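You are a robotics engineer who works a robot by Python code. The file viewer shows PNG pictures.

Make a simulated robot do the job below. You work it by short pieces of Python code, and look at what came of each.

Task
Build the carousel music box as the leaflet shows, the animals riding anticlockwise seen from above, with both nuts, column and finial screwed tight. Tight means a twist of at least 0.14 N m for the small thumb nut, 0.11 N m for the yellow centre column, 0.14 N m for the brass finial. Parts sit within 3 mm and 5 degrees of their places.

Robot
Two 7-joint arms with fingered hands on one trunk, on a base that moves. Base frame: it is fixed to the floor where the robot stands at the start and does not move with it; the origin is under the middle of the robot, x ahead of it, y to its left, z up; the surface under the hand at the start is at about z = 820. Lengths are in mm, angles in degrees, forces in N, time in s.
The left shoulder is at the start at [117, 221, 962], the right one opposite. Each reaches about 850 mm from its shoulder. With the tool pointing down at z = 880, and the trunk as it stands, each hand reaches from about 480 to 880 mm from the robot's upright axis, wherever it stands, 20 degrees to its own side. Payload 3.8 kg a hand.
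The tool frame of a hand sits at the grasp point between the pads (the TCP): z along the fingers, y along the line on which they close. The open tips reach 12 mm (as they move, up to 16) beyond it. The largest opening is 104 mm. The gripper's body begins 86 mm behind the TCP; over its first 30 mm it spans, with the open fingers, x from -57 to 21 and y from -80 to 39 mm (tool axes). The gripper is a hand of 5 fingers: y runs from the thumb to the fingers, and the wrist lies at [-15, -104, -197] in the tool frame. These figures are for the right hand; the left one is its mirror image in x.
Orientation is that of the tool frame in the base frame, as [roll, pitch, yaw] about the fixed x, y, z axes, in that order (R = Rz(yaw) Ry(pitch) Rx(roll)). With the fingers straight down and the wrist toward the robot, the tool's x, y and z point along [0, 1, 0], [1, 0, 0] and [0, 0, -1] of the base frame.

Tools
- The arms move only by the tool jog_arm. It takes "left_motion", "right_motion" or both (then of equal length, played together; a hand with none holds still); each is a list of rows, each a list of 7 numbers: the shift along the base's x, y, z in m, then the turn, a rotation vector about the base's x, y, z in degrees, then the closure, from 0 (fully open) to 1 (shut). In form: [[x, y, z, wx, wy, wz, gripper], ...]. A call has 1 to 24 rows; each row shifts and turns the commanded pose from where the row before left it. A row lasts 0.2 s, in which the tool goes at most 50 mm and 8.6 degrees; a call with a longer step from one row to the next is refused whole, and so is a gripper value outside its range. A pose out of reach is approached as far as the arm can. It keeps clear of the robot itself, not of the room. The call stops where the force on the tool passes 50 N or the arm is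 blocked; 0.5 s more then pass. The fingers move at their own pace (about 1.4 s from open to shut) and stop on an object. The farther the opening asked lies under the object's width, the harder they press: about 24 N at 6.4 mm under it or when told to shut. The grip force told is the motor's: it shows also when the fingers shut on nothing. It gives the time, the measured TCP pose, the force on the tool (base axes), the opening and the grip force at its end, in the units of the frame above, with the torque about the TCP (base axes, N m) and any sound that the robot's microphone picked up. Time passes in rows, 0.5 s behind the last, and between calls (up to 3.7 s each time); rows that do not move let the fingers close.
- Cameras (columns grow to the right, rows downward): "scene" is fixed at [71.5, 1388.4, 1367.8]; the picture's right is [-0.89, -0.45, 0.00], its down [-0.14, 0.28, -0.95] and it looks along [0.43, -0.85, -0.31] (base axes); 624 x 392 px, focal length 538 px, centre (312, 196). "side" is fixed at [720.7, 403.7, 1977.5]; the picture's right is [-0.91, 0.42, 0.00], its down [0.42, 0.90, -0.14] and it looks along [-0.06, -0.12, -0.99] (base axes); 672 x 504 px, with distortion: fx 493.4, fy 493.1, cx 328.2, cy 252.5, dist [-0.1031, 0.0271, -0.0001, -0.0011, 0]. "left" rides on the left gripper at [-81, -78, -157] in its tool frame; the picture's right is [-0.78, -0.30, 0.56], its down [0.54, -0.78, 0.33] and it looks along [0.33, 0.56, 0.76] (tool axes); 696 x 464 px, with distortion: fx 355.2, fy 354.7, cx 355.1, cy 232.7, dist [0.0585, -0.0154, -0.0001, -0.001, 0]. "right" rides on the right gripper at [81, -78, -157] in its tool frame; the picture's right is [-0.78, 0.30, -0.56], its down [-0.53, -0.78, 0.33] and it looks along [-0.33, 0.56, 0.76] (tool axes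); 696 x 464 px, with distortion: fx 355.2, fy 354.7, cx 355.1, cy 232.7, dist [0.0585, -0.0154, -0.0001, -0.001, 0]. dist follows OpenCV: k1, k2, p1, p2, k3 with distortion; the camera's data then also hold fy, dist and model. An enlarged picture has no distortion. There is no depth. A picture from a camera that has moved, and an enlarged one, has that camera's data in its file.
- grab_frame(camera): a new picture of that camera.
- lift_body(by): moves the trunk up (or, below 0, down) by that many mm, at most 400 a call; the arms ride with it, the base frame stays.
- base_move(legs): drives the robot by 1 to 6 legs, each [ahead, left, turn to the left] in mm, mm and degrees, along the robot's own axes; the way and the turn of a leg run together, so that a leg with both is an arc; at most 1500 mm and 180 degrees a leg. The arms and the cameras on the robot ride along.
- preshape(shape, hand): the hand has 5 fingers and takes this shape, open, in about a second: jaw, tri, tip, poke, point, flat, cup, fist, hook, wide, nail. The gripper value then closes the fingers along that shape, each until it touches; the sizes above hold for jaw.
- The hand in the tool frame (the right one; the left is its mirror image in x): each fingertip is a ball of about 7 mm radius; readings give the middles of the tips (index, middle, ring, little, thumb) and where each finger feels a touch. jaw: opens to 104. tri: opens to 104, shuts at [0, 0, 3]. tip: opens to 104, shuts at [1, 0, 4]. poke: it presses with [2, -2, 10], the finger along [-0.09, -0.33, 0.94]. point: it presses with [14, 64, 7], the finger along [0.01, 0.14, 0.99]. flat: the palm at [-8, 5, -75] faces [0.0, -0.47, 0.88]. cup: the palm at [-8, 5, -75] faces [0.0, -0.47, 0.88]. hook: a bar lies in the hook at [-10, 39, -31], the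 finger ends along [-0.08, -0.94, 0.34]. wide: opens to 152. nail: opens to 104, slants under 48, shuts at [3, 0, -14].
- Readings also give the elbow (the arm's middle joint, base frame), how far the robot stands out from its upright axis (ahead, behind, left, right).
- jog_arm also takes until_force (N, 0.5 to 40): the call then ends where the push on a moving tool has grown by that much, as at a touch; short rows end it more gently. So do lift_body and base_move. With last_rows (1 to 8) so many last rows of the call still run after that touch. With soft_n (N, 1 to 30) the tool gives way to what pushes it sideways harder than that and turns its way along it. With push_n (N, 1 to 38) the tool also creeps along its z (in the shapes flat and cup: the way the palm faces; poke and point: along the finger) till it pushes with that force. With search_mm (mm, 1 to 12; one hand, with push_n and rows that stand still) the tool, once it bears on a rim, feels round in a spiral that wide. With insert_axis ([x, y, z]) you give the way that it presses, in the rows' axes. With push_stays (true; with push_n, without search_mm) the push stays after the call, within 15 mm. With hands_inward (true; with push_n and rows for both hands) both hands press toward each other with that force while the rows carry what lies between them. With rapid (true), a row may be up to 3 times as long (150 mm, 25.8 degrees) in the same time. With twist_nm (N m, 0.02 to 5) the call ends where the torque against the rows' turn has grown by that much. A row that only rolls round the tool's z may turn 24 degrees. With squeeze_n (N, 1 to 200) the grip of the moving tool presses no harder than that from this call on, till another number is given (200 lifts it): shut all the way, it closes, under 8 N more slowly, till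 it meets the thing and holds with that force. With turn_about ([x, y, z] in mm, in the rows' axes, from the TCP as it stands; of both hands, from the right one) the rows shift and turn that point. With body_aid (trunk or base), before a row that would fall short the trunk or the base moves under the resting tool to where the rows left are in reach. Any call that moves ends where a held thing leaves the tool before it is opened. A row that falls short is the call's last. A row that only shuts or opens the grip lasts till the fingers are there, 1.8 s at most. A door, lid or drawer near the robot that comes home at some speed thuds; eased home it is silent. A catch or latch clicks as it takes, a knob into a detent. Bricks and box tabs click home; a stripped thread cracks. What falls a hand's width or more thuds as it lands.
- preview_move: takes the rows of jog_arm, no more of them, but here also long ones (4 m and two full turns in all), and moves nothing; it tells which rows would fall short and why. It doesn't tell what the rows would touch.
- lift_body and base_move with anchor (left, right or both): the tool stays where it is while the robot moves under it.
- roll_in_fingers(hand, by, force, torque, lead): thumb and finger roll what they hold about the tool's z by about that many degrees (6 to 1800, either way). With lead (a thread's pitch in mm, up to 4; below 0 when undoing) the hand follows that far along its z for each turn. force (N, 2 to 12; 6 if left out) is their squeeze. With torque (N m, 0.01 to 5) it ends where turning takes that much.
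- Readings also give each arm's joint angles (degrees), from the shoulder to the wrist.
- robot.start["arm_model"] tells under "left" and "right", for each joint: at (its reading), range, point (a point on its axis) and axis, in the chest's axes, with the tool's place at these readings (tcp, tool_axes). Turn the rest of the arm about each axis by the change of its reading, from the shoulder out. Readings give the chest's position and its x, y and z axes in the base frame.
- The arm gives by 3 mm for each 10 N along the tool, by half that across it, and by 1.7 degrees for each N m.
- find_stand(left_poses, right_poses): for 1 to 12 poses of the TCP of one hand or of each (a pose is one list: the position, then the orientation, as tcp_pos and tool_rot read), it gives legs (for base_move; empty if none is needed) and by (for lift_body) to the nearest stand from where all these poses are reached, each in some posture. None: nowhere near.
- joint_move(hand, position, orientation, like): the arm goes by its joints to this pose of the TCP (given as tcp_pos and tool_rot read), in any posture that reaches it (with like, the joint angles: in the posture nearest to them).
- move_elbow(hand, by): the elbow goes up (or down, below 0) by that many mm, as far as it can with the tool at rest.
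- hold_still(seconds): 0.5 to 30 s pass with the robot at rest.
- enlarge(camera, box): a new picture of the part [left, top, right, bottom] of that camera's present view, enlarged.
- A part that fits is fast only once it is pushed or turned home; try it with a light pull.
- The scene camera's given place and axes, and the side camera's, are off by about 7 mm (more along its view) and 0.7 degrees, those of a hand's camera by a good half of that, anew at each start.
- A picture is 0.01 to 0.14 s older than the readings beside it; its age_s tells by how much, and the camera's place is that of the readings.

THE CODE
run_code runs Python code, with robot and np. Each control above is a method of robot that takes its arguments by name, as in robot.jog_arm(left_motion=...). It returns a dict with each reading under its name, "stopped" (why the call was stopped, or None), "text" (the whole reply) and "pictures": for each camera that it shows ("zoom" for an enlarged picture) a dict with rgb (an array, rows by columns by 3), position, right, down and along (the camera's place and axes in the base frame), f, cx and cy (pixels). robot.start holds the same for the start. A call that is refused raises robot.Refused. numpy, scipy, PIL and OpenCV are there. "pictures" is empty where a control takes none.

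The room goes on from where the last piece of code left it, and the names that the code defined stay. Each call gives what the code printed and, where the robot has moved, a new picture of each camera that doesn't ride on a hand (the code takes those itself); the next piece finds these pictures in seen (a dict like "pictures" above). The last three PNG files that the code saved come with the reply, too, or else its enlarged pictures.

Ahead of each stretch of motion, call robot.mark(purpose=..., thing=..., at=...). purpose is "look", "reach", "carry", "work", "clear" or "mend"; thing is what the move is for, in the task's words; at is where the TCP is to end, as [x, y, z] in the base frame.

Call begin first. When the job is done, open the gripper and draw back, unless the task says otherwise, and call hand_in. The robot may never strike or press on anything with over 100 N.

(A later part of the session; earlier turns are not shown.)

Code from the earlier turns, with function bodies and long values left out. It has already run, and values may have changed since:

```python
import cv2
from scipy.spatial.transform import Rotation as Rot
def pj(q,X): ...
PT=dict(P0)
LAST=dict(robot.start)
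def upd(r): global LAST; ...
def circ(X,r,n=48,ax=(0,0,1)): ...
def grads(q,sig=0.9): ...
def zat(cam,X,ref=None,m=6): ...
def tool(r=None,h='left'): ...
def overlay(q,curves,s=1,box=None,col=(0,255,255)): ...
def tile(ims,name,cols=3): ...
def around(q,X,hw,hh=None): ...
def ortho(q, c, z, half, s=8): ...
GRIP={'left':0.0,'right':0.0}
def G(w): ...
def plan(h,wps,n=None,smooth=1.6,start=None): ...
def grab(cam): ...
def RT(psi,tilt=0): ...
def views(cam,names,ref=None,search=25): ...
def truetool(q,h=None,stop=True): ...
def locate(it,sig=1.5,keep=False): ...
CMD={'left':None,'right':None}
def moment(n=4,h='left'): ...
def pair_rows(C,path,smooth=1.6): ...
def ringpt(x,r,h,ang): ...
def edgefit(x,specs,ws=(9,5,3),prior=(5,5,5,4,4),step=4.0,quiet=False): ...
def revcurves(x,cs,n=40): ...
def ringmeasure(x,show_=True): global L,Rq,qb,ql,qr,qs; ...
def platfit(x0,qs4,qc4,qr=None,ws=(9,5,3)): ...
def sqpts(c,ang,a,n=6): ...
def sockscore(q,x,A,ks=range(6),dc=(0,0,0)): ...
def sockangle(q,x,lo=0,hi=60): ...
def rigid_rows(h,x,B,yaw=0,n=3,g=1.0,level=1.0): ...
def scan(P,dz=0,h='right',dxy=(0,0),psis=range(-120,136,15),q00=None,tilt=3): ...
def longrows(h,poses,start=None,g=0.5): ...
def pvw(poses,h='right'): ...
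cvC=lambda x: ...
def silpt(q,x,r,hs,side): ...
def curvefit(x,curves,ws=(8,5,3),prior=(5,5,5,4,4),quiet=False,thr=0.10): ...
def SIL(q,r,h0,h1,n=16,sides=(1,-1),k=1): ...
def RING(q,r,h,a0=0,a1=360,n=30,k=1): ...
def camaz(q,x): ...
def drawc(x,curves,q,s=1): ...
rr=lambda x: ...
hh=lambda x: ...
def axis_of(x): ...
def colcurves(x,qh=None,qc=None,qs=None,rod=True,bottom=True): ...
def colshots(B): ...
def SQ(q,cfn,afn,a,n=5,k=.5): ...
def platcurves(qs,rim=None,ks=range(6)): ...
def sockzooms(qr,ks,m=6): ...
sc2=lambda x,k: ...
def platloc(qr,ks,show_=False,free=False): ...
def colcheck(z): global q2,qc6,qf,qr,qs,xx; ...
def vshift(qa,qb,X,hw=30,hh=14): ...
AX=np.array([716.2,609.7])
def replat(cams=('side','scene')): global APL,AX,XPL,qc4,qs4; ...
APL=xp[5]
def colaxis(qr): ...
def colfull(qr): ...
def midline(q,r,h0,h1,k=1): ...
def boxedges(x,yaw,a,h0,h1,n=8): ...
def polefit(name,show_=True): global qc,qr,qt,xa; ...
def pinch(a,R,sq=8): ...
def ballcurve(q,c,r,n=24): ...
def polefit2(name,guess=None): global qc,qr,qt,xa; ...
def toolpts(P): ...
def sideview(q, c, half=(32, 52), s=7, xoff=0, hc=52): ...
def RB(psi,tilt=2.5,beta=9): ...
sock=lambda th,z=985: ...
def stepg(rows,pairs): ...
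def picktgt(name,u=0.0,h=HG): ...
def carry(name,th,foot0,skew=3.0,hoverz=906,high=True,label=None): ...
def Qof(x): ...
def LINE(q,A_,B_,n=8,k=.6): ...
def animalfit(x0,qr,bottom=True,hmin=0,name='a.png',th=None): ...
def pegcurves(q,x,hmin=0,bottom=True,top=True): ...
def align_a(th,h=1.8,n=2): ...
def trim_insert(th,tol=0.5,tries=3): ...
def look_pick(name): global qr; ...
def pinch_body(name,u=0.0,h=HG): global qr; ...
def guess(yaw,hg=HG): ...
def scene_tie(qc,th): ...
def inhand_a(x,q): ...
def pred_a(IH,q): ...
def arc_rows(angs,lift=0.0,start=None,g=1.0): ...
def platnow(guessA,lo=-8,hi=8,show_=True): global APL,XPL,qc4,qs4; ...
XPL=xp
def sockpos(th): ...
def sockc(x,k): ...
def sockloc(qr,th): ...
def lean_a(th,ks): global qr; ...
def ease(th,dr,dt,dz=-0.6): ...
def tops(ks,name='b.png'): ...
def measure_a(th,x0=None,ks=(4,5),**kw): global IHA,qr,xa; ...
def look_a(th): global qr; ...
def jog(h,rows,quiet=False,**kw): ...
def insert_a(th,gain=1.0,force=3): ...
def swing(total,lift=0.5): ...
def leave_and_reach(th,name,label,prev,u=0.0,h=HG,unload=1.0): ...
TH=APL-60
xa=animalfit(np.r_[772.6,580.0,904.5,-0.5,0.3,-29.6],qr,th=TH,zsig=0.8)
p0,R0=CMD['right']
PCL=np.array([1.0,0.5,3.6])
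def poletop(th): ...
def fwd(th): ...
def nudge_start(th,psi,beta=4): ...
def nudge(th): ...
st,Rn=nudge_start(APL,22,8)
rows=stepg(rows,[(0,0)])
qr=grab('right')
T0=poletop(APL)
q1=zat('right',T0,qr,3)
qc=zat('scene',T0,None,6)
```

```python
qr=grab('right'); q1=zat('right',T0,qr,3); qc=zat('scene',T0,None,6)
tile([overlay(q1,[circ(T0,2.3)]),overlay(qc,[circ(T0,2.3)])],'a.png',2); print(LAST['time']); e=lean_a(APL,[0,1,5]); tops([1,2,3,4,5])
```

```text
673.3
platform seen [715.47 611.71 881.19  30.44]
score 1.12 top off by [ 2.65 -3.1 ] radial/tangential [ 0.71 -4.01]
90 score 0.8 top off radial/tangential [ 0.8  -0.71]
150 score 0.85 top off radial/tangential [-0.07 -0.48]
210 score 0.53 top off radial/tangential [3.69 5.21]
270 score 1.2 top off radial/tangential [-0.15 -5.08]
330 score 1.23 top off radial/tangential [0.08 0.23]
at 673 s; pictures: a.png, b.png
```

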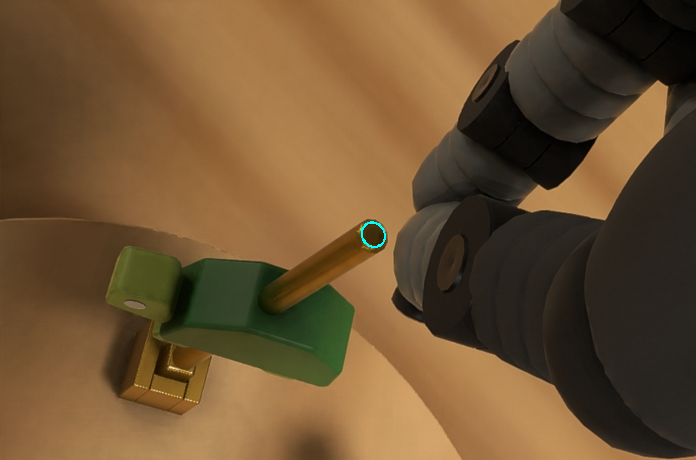

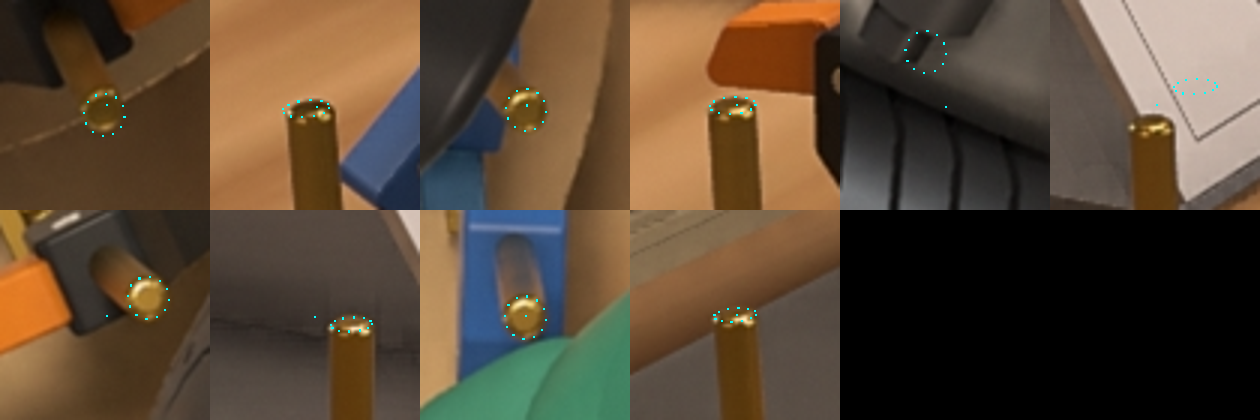

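```python
def nudge_full(th,end=-6.8,back=-16.0,located=True):
    p,R=truetool(qr) if located else tool(h='right'); c=p+R@PCL; T0=poletop(th); f=fwd(th)
    print('tips now along/side/up',(c-T0)@f,(c-T0)@np.array([f[1],-f[0],0]),(c-T0)[2])
    e=T0+back*f-[0,0,5.5]-c; rows=[]
    if e[2]<-6: rows+=[[e[0]/1000,e[1]/1000,0.25*e[2]/1000,0,0,0,1.0],[0,0,0.45*e[2]/1000,0,0,0,1.0],[0,0,0.3*e[2]/1000,0,0,0,1.0]]; al=(end-back)*f
    else: e=T0+end*f-c; e[2]=0; al=e
    rows+=[[*(al*w/1000),0,0,0,1.0] for w in(0.28,0.25,0.2,0.15,0.12)]+[[0,0,0,0,0,0,1.0]]
    jog('right',rows)
def nudge_check(th,ks):
    global qr
    e=lean_a(th,ks); p,R=truetool(qr); c=p+R@PCL; print('tips along',(c-poletop(th))@fwd(th))
nudge_full(APL); nudge_check(APL,[0,1,5])
```

```text
tips now along/side/up -10.387344643396691 0.2377796291315423 13.06130679628916
t 675.2 stop: None | pos [774.0, 635.5, 985.5] rot [178.8, -8.0, 112.0] F [0.7, 0.4, 0.4] M [0.03, 0.04, 0.01] w 0.0 g 4.7
  read-cmd [ 0.1  -0.03 -2.8 ]
platform seen [716.   610.29 882.79  30.52]
score 0.94 top off by [0.24 1.48] radial/tangential [0.96 1.15]
tips along -6.9169432583711785
at 675 s; pictures: scene, side, a.png
```

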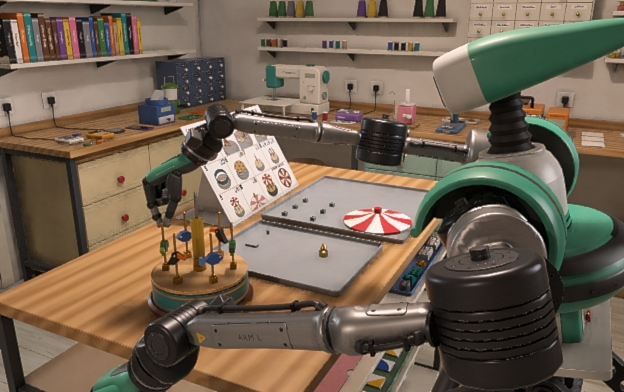

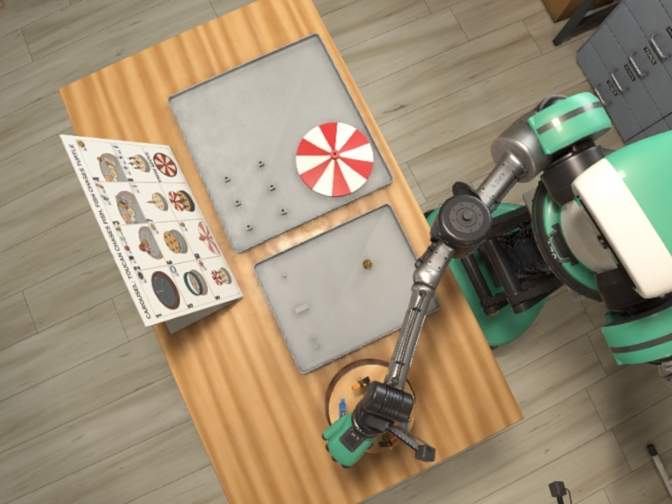

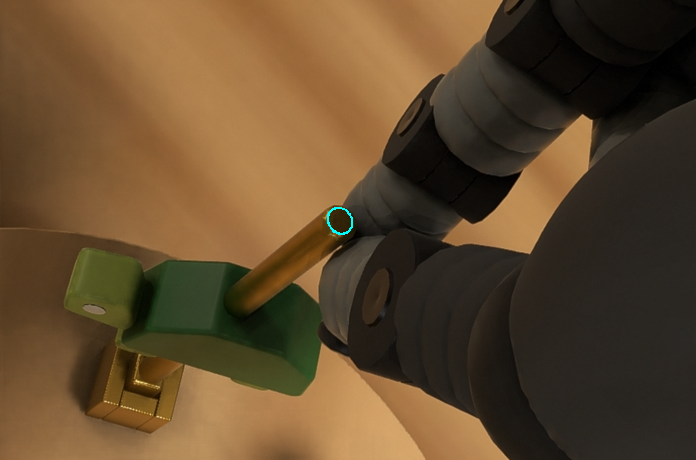

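```python
def nudge_leave(th):
    f=fwd(th); return [[*((-1.2*f)/1000),0,0,0,1.0]]*2+[[*((-2*f+[0,0,2])/1000),0,0,0,1.0],[*((-2*f+[0,0,9])/1000),0,0,0,1.0],[*((-2*f+[0,0,13])/1000),0,0,0,1.0]]
def after(rows,start):
    P_,R_=start
    for w in rows: P_=P_+1000*np.array(w[:3]); R_=Rot.from_rotvec(np.radians(w[3:6])).as_matrix()@R_
    return P_,R_
def ringxy(th,r,z): return np.r_[XPL[:2]+r*np.array([np.cos(np.radians(th)),np.sin(np.radians(th))]),z]
t2=APL+180; Rn=RB(34,2,0); st=poletop(t2)-17*fwd(t2)-[0,0,5.5]-Rn@PCL
robot.mark(purpose='mend',thing='turtle',at=st.round().tolist())
r0=nudge_leave(APL); s0=after(r0,CMD['right'])
rows=r0+plan('right',[dict(p=ringxy(-15,74,1014),v=34),dict(p=ringxy(-60,80,1014),R=RB(26,2,4),v=40),dict(p=ringxy(-105,80,1014),R=Rn,v=40),dict(p=ringxy(-145,76,1012),v=36),dict(p=st+[0,0,20],v=22),dict(p=st,v=10)],start=s0,smooth=1.2); rows=stepg(rows,[(0,0)])
print(len(rows),robot.preview_move(right_motion=rows)['text'].split('\n')[0]); r=jog('right',rows)
platnow(APL,-4,4,False); t2=APL+180; tops([0,1,2,5]); e=lean_a(t2,[2,3,1]); p,R=truetool(qr); c=p+R@PCL; print('tips',Rot.from_euler('z',-t2,degrees=True).apply(c-poletop(t2)))
```

```text
15 every row is in reach
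t 678.5 stop: None | pos [648.0, 594.1, 984.5] rot [178.5, -0.2, 124.1] F [0.8, -0.6, 0.8] M [-0.02, 0.01, 0.04] w 0.0 g 5.0
  read-cmd [-1.22  3.26 -1.24]
fit [715.15 611.29 882.07   0.01  -0.05] +- [0.05 0.04 0.06 0.04 0.04] [('si', 46, 0.13), ('sc', 75, 0.24), ('sc', 30, 0.12)]
angle 30.3 30.5
30 score 0.96 top off radial/tangential [-0.18  0.17]
90 score 0.97 top off radial/tangential [-0.09 -0.07]
150 score 0.61 top off radial/tangential [-1.18  0.73]
330 score 1.24 top off radial/tangential [-0.1  -0.01]
platform seen [716.05 612.1  881.28  30.48]
score 0.58 top off by [-16.01  -2.64] radial/tangential [15.16 -5.8 ]
tips [ -1.65 -19.85  -7.03]
at 679 s; pictures: scene, side, b.png, a.png
```

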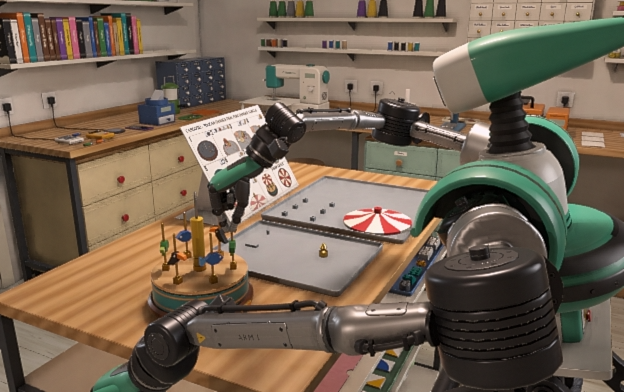

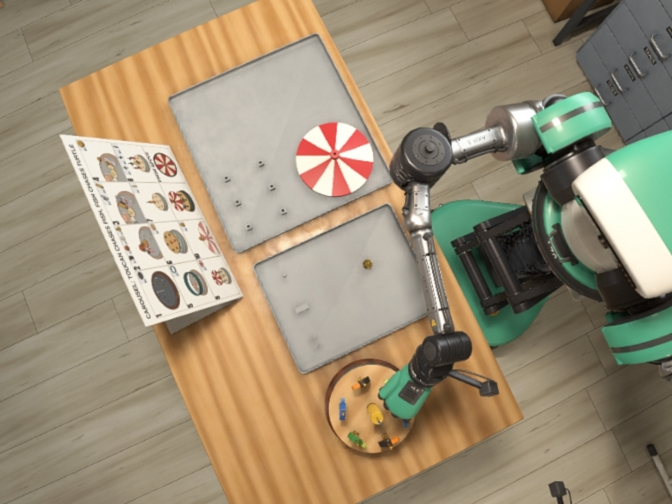

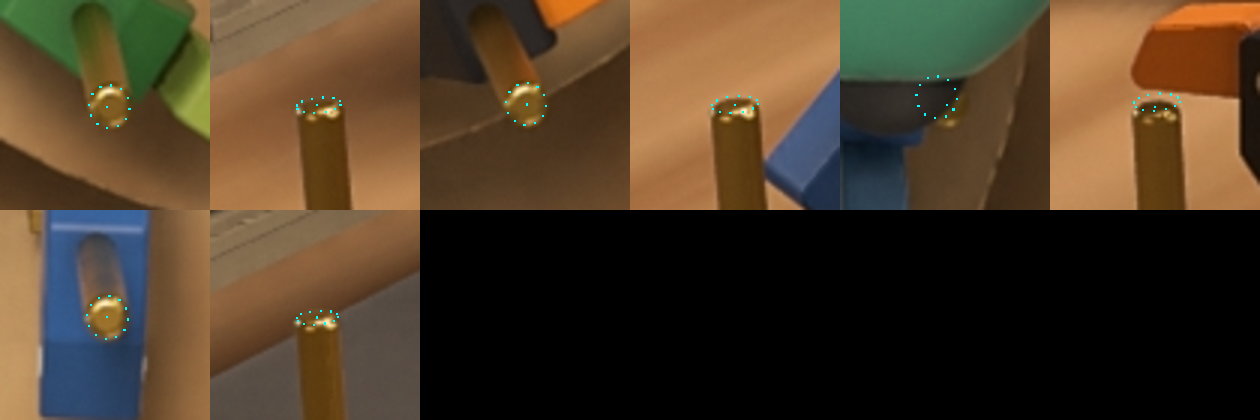

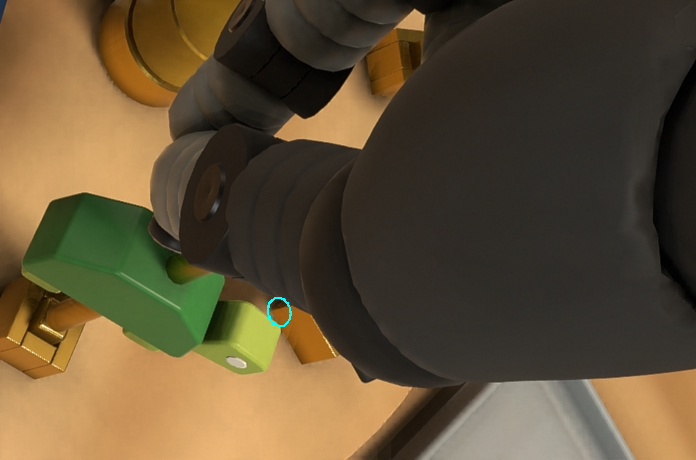

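```python
nudge_full(t2,end=-7.0)
T0=poletop(t2); qc0=zat('scene',T0,None,6)
t3=APL+240; Rn=RB(78,2,0); st=poletop(t3)-17*fwd(t3)-[0,0,5.5]-Rn@PCL
robot.mark(purpose='mend',thing='toucan',at=st.round().tolist())
r0=nudge_leave(t2); s0=after(r0,CMD['right'])
rows=r0+plan('right',[dict(p=ringxy(230,76,1012),R=RB(56,2,0),v=30),dict(p=st+[0,0,20],R=Rn,v=22),dict(p=st,v=10)],start=s0,smooth=1.2); rows=stepg(rows,[(0,0)])
print(len(rows),robot.preview_move(right_motion=rows)['text'].split('\n')[0]); r=jog('right',rows)
platnow(APL,-4,4,False); t3=APL+240; tops([0,1,2,3,5]); qr=grab('right'); platloc(qr,[2,3],True); p,R=truetool(qr); c=p+R@PCL; print('tips',Rot.from_euler('z',-t3,degrees=True).apply(c-poletop(t3)))
qc=zat('scene',poletop(t3),None,6); tile([overlay(qc0,[circ(T0,2.3)]),overlay(qc,[circ(poletop(t3),2.3),circ(T0,2.3)])],'a.png',2)
```

```text
tips now along/side/up -19.848322117704434 -1.6507492103680153 -7.031967309800621
t 679.8 stop: None | pos [655.3, 580.3, 985.2] rot [178.4, -0.2, 124.0] F [-0.3, -0.7, 0.1] M [-0.01, 0.01, -0.02] w 0.0 g 5.1
  read-cmd [ 1.02  1.39 -0.54]
14 every row is in reach
t 683.1 stop: None | pos [699.8, 545.4, 985.5] rot [178.7, -0.3, 167.8] F [-0.6, 0.5, 0.1] M [-0.01, -0.01, 0.02] w 0.0 g 5.2
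  read-cmd [ 0.43  1.27 -0.39]
fit [715.15 611.27 881.95  -0.06  -0.07] +- [0.05 0.05 0.06 0.05 0.04] [('si', 55, 0.14), ('sc', 79, 0.26), ('sc', 30, 0.12)]
angle 30.3 30.5
30 score 0.96 top off radial/tangential [-0.26  0.29]
90 score 0.97 top off radial/tangential [ 0.05 -0.14]
150 score 1.0 top off radial/tangential [0.16 0.34]
210 score 1.25 top off radial/tangential [-0.02  4.76]
330 score 1.25 top off radial/tangential [0.02 0.38]
platform seen [715.74 612.94 880.89  30.3 ]
tips [ -1.19 -14.95  -6.46]
at 683 s; pictures: scene, side, b.png, c.png, a.png
```

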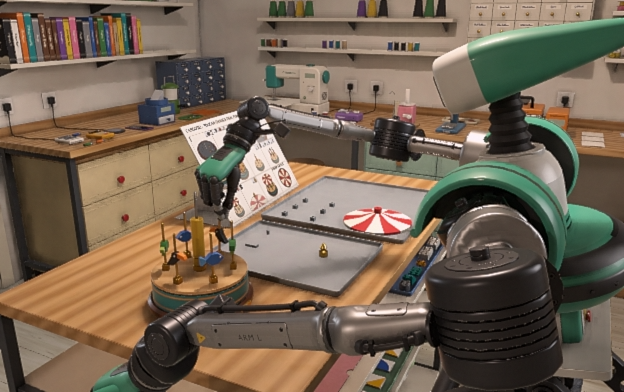

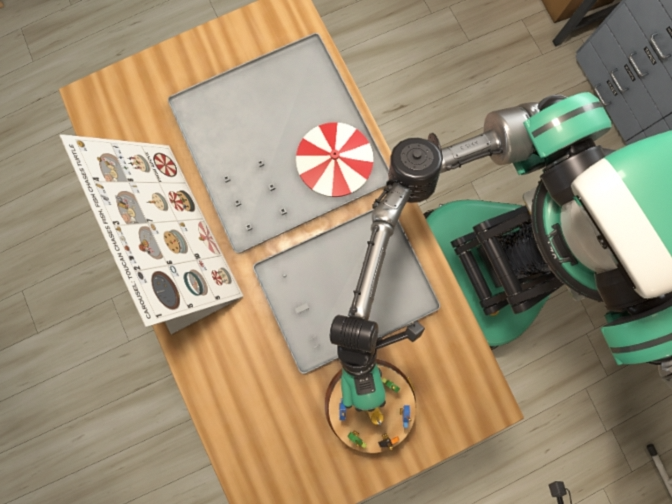

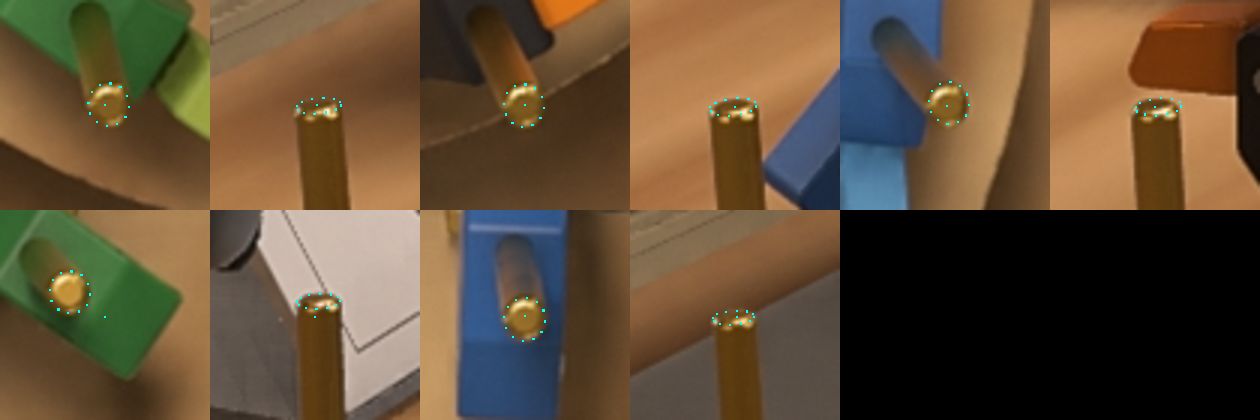

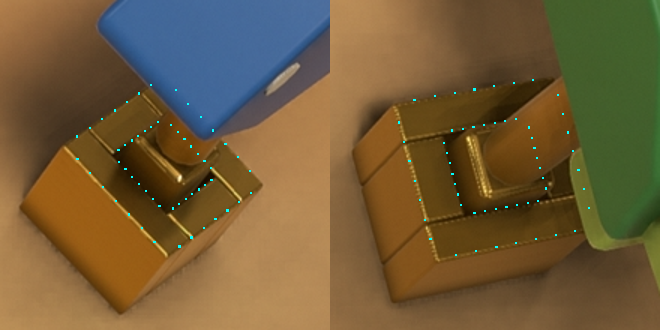

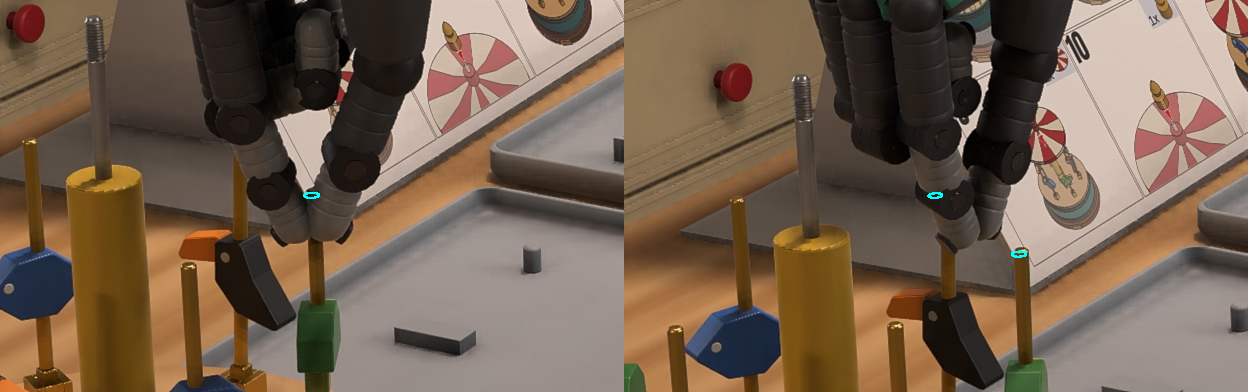

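```python
def scene_lean(th,h0=68,h1=84):
    """tangential offset of the pole's top, from its outline in the scene camera"""
    F=ringpt(XPL,66.16,5.8,th)[0]; qc=zat('scene',F+[0,0,70],None,6); gx,gy=grads(qc); f=fwd(th); S_=np.arange(-7,7.01,.1); sc=[]
    for s_ in S_:
        x=np.r_[F,np.degrees(s_*f[:2]/100)]; t=0
        for sd_ in(1,-1):
            E=(pj(qc,silpt(qc,x,2.3,np.linspace(h0,h1,14),sd_))-.5).astype(np.float32); t+=np.sqrt(np.linalg.norm(cv2.remap(gx,E[None,:,0],E[None,:,1],cv2.INTER_LINEAR)[0],axis=1)).mean()
        sc.append(t)
    s_=S_[int(np.argmax(sc))]; x=np.r_[F,np.degrees(s_*f[:2]/100)]
    overlay(qc,[silpt(qc,x,2.3,np.linspace(h0,h1,8),sd_) for sd_ in(1,-1)],2,around(qc,F+[0,0,70],120,120)).save('a.png'); return s_
print('lean',scene_lean(t3,68,80))
f=fwd(t3); rad=np.array([f[1],-f[0],0])
jog('right',[[*((1.6*f+0.6*rad)/1000),0,0,0,1.0]]*2+[[*((1.2*f)/1000),0,0,0,1.0]],quiet=True)
for i in range(4):
    s=scene_lean(t3,68,80); print('lean',round(s,2),tool(h='right')[0])
    if s>-0.9: break
    jog('right',[[*(min(0.4*(-s),0.9)*f/1000),0,0,0,1.0]]*2,quiet=True)
```

```text
lean -5.100000000000007
lean -2.5 [704.4 542.5 985. ]
lean 0.5 [706.3 541.7 984.9]
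at 685 s; pictures: scene, side, a.png
```

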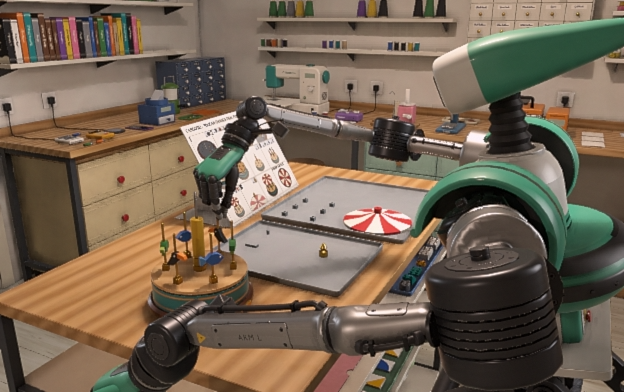

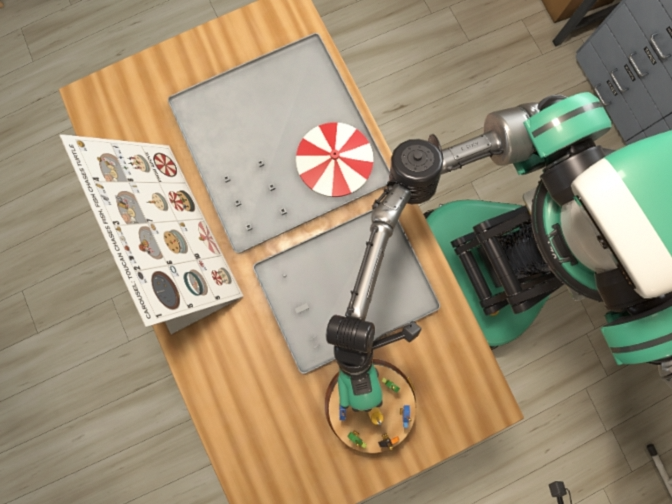

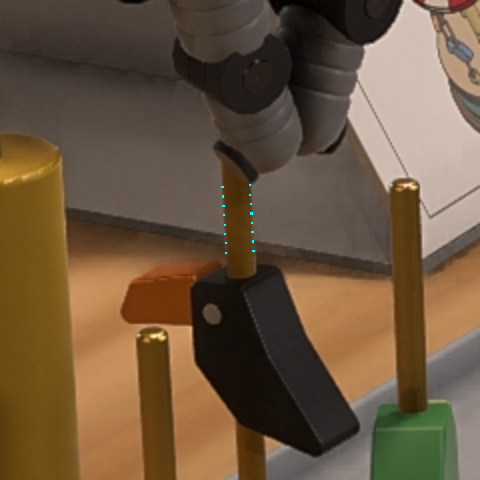

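```python
t2=APL+180; f2=fwd(t2); Rn=RB(42,2,0); st=poletop(t2)+17.5*f2-[0,0,5.5]-Rn@PCL
robot.mark(purpose='mend',thing='turtle',at=st.round().tolist())
r0=[[*((-1.2*f)/1000),0,0,0,1.0]]*2; s0=after(r0,CMD['right'])
rows=r0+plan('right',[dict(d=-8*f,v=6),dict(p=st+5*f2,R=Rn,v=12),dict(p=st,v=5)],start=s0,smooth=1.2); rows=stepg(rows,[(0,0)]); r=jog('right',rows)
print('toucan',scene_lean(t3,68,95))
def state(th):
    e=lean_a(th,[2,3]); p,R=truetool(qr); Q=Rot.from_euler('z',-th,degrees=True); c=Q.apply(p+R@PCL-poletop(th)); print('tips',c); return Q.apply(e),c
e,c=state(t2)
if 3<e[1]<7 and 12<c[1]<22:
    rad=np.array([f2[1],-f2[0],0]); d=-(c[1]-11.3)*f2-c[0]*rad
    jog('right',[[*(d*w/1000),0,0,0,1.0] for w in(.4,.35,.25)],quiet=True)
    for i in range(3):
        e,c=state(t2)
        if e[1]<1.2: break
        jog('right',[[*(-min(0.35*e[1],0.8)*f2/1000),0,0,0,1.0]]*2,quiet=True)
```

```text
t 687.2 stop: None | pos [667.4, 562.4, 985.3] rot [178.6, -0.3, 131.7] F [-0.6, -0.1, -0.7] M [-0.03, -0.02, 0.03] w 0.0 g 5.1
  read-cmd [ 0.45  0.92 -0.42]
toucan -4.6000000000000085
platform seen [714.83 611.26 881.8   30.31]
score 1.4 top off by [ 3.33 -4.02] radial/tangential [-0.85  5.15]
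tips [-2.24 17.01 -6.07]
platform seen [716.79 610.86 882.55  30.31]
score 1.26 top off by [0.59 0.49] radial/tangential [-0.75 -0.12]
tips [-0.44 10.98 -6.68]
at 688 s; pictures: scene, side, a.png
```

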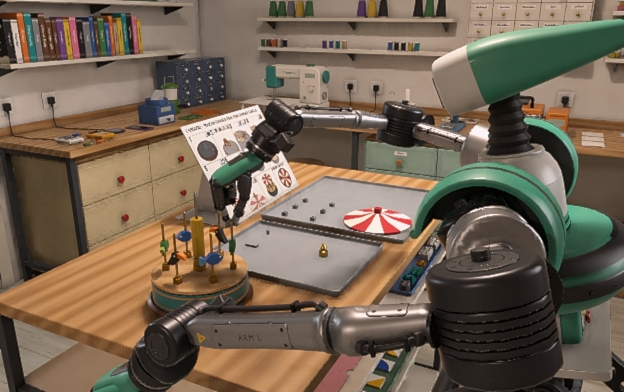

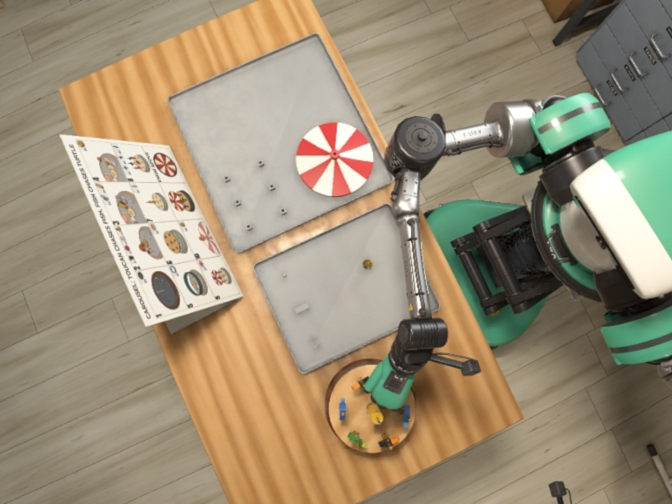

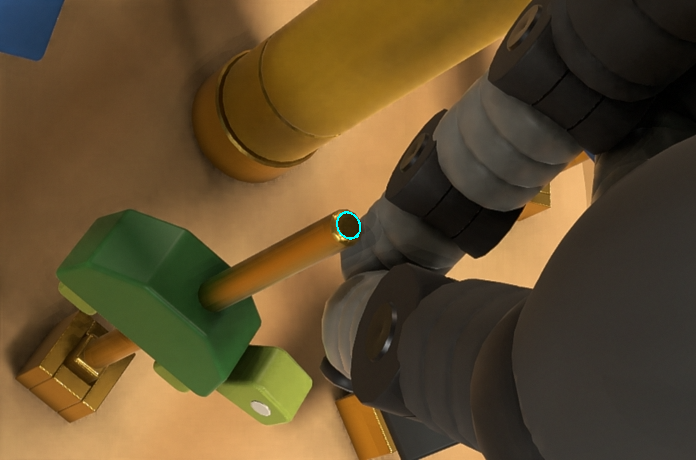

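```python
print('toucan',scene_lean(t3,68,95)); tops([0,1,2,4,5])
```

```text
toucan -4.6000000000000085
30 score 0.93 top off radial/tangential [-0.2   0.28]
90 score 0.98 top off radial/tangential [ 0.05 -0.14]
150 score 1.02 top off radial/tangential [0.13 0.34]
270 score 0.78 top off radial/tangential [ 2.35 -2.8 ]
330 score 1.22 top off radial/tangential [-0.07  0.27]
at 688 s; pictures: a.png, b.png
```

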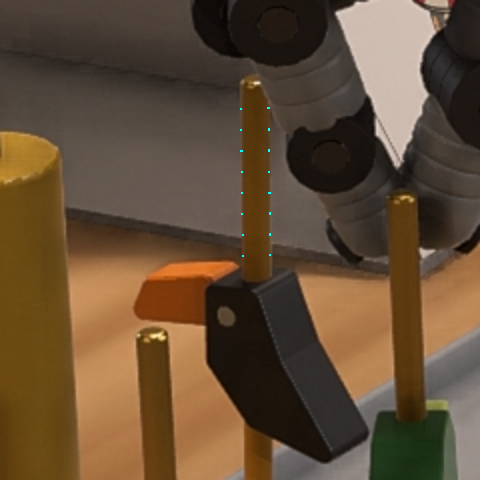

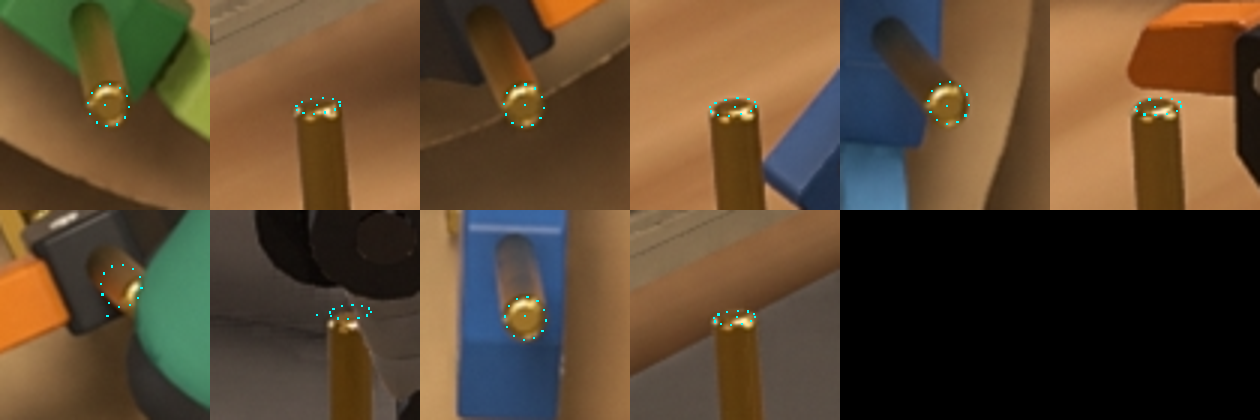

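```python
Rn=RB(6,2,0); PTH=np.array([0.3,-21.0,2.8]); f=fwd(t3); st=poletop(t3)-19*f-[0,0,6]-Rn@PTH
robot.mark(purpose='mend',thing='toucan',at=st.round().tolist())
r0=[[*((1.5*f2)/1000),0,0,0,1.0]]*2; s0=after(r0,CMD['right'])
rows=r0+stepg(plan('right',[dict(d=8*f2+[0,0,8],v=10),dict(p=st+[-18,2,24],R=RB(20,2,0),v=20),dict(p=st+[0,0,19],R=Rn,v=14),dict(p=st,v=10)],start=s0,smooth=1.2),[(0,0),(2,28)]); r=jog('right',rows)
def state3():
    global qr
    e=lean_a(t3,[3,2]); p,R=truetool(qr); Q=Rot.from_euler('z',-t3,degrees=True); ft=np.array(LAST['right_fingertips']); c=Q.apply(p+R@np.array([0.3,ft[4,1],2.8])-poletop(t3)); print('thumb',c); return Q.apply(e),c
e,c=state3(); tops([3])
```

```text
t 690.7 stop: None | pos [716.8, 545.1, 983.5] rot [178.6, -0.1, 96.0] F [-0.3, 1.2, 0.2] M [0.01, 0.01, -0.01] w 28.4 g 0.0
  read-cmd [-0.39 -1.66 -1.69]
platform seen [715.02 612.33 882.32  30.3 ]
score 1.3 top off by [-3.22 -1.35] radial/tangential [ 1.33 -3.23]
thumb [  0.61 -19.23  -6.11]
210 score 0.86 top off radial/tangential [-0.29 -0.73]
at 691 s; pictures: scene, side, a.png, b.png
```

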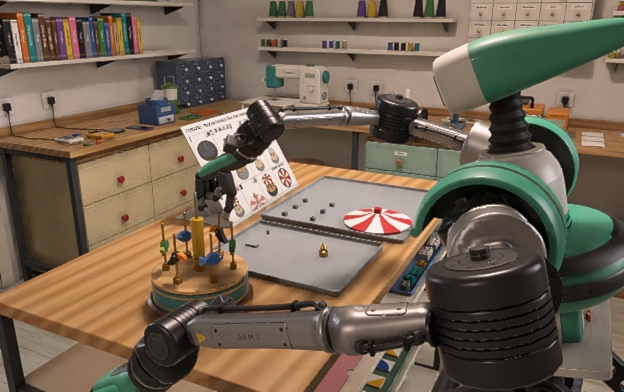

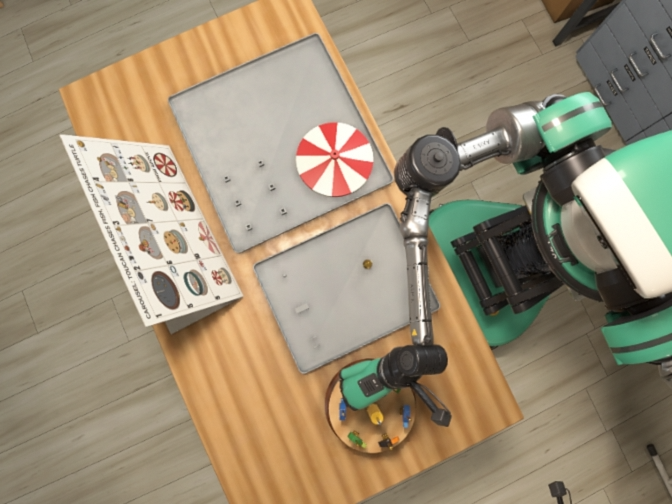

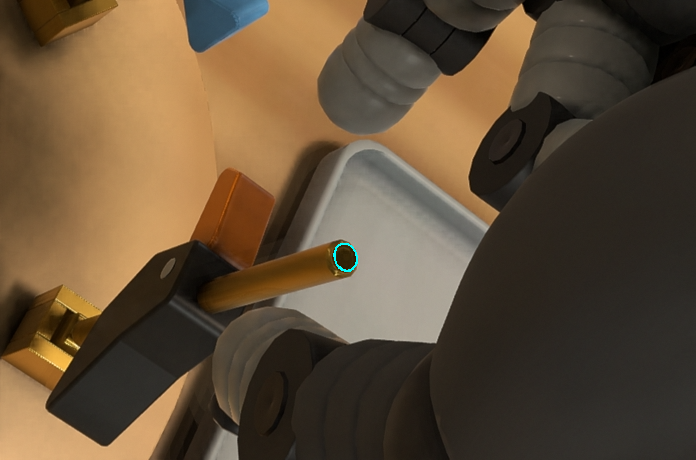

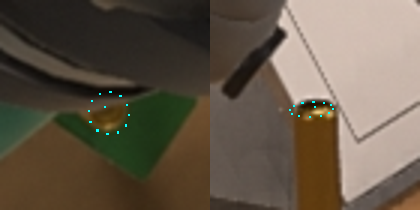

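```python
g28=G(28); rad=np.array([f[1],-f[0],0]); d=7.0*f-0.5*rad
jog('right',[[*(d*w/1000),0,0,0,g28] for w in(.35,.3,.2,.15)],quiet=True)
for i in range(4):
    e,c=state3(); s=scene_lean(t3,68,84); print('scene',round(s,2))
    if s>-1.0: break
    jog('right',[[*(min(0.35*(-s),0.8)*f/1000),0,0,0,g28]]*2,quiet=True)
```

```text
platform seen [715.13 610.36 884.47  30.3 ]
score 1.4 top off by [0.68 2.83] radial/tangential [-2.83  0.69]
thumb [ -3.9  -10.52  -9.19]
scene 0.5
at 692 s; pictures: scene, side, a.png
```

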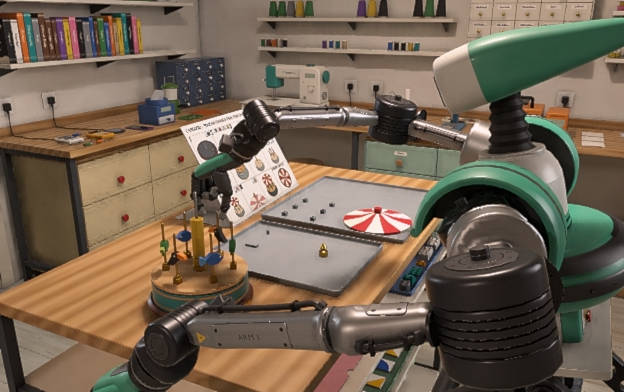

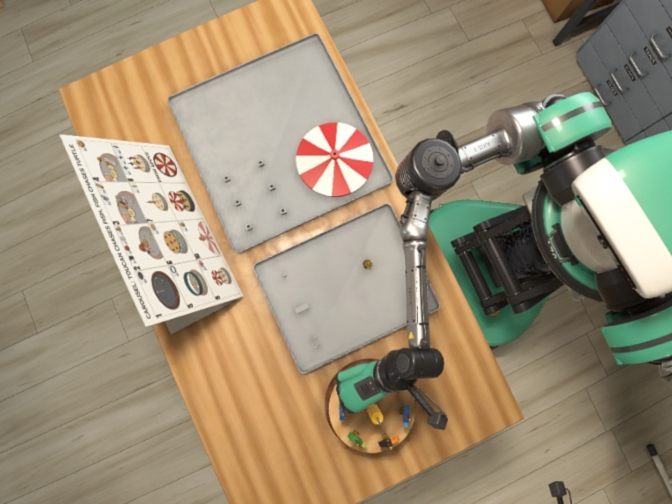

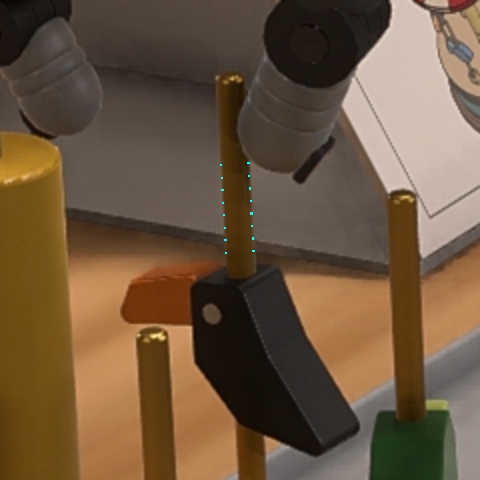

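```python
robot.mark(purpose='clear',thing='toucan',at=[718,545,1020])
r=jog('right',[[*((-1.5*f)/1000),0,0,0,g28]]*3+[[0,0,0.005,0,0,0,g28],[0,0,0.012,0,0,0,g28],[0,0,0.016,0,0,0,g28]],quiet=True)
CN=PT['canopy']; qs=zat('side',CN-[0,0,30],None,5); im=ortho(qs,CN,838,100,3)
# phase of the red segments
an=np.arange(0,360,.5); E=(pj(qs,np.stack([CN[0]+65*np.cos(np.radians(an)),CN[1]+65*np.sin(np.radians(an)),np.full(len(an),838.)],1))-.5).astype(np.float32)
gch=cv2.remap(qs['rgb'][...,1].astype(np.float32),E[None,:,0],E[None,:,1],cv2.INTER_LINEAR)[0]; ph=np.degrees(np.angle(-(gch*np.exp(6j*np.radians(an))).sum()))/6%60; print('red centres at',ph)
qp=zat('side',np.r_[AX,835]+[-105,0,0],None,6); im2=ortho(qp,np.r_[AX[0]-105,AX[1]],836,40,7)
tile([im,im2],'a.png',2)
print(' '*22+' '.join('%3d'%a for a in range(-120,136,15))); print('%-21s'%'canpick',scan([548,50,864])); print('%-21s'%'canplace',scan([715,611,1095],psis=range(-120,136,15)));print('%-21s'%'finpick',scan([585,317,836]));print('%-21s'%'finplace',scan([715,611,1055]))
```

```text
red centres at 15.827941045091352
                      -120 -105 -90 -75 -60 -45 -30 -15   0  15  30  45  60  75  90 105 120 135
canpick                 7   8  10  14  15  13  12  14  18  23  30  37  38  36  29  22  16  11
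canplace                .   .   .   .   .   .   .   0  10  16  19  20  18   6   .   .   .   .
finpick                 0   5  11  18  21  23  18  14  13  13  16  21  27  34  42  42  35  28
finplace                .   .   .   .   .   .   .   4  12  18  22  23  21  15   .   .   .   .
at 694 s; pictures: scene, side, a.png
```

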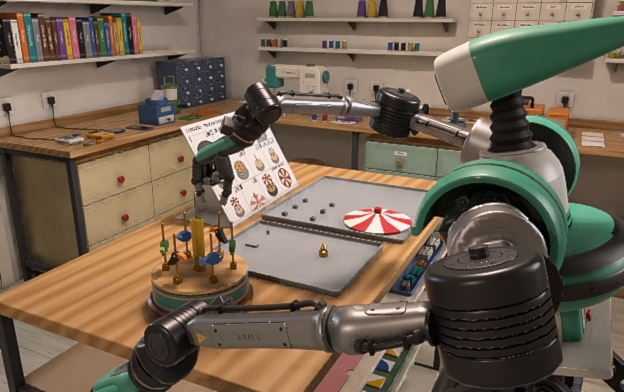

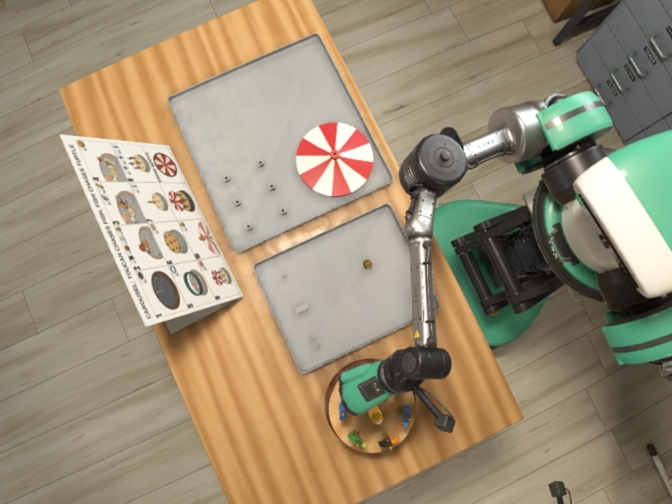

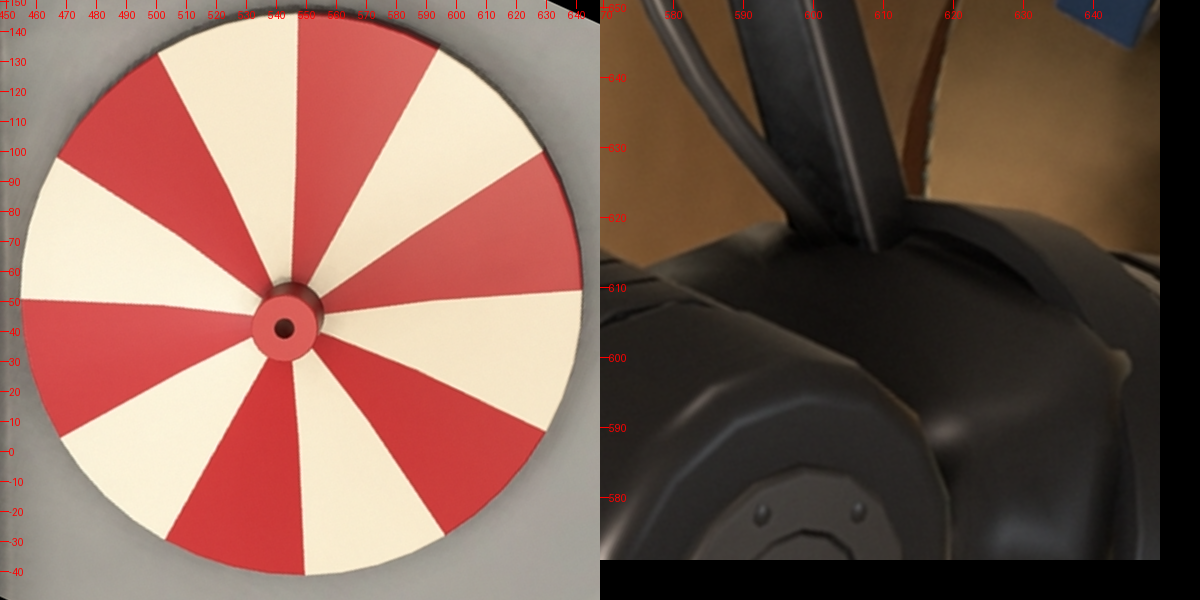

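```python
Rk=RT(45,1.5); P3=np.array([0.2,-0.2,3.7]); tgtC=np.r_[CN[:2],862.0]-Rk@P3
robot.mark(purpose='reach',thing='canopy',at=tgtC.round().tolist())
rows=plan('right',[dict(d=[-8,-50,8],v=35),dict(p=[tgtC[0]+15,tgtC[1]+70,935],R=Rk,v=48),dict(p=tgtC+[0,0,36],v=28)],start=CMD['right']); r=jog('right',stepg(rows,[(0,28),(3,60)]))
r=upd(robot.preshape(shape='tri',hand='right')); GRIP['right']=0
platnow(APL,-4,4,False); tops(range(6))
qr=grab('right'); it=views('right',['canopy'],qr,search=35); locate(it); q=it[0][1]; p,R=truetool(q); print('true',p,'cmd',CMD['right'][0])
xK=np.r_[CN[:2],824.2,0,0]; qc=zat('scene',CN-[0,0,20],None,4); qp=zat('side',np.r_[AX,835]+[-105,0,0],None,6)
tile([overlay(q,revcurves(xK,[(3.3,44.2),(10.8,44.2),(10.8,30)],24)),overlay(qc,revcurves(xK,[(94,0),(94,8),(10.8,44.2)],60)),ortho(qp,np.r_[AX[0]-105,AX[1]],836,32,7)],'a.png',2)
```

```text
t 697.1 stop: None | pos [549.9, 49.5, 902.2] rot [179.1, -0.4, 134.7] F [0.0, 0.5, -0.3] M [-0.01, 0.01, 0.01] w 60.2 g 0.0
  read-cmd [ 1.81 -0.78  0.5 ]
fit [715.1  611.25 882.07  -0.1    0.  ] +- [0.04 0.05 0.05 0.04 0.04] [('si', 55, 0.14), ('sc', 78, 0.25), ('sc', 30, 0.13)]
angle 30.3 30.5
30 score 0.91 top off radial/tangential [-0.3   0.17]
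90 score 1.0 top off radial/tangential [-0.12 -0.15]
150 score 0.94 top off radial/tangential [0.04 0.14]
210 score 1.07 top off radial/tangential [-0.11 -0.01]
270 score 1.21 top off radial/tangential [ 0.16 -4.33]
330 score 1.24 top off radial/tangential [0.14 0.16]
stop [ 0.55 -1.7   0.26] res {'canopy': 0.4}
true [551.76  50.18 902.41] cmd [548.09  50.28 901.7 ]
at 698 s; pictures: scene, side, b.png, a.png
```

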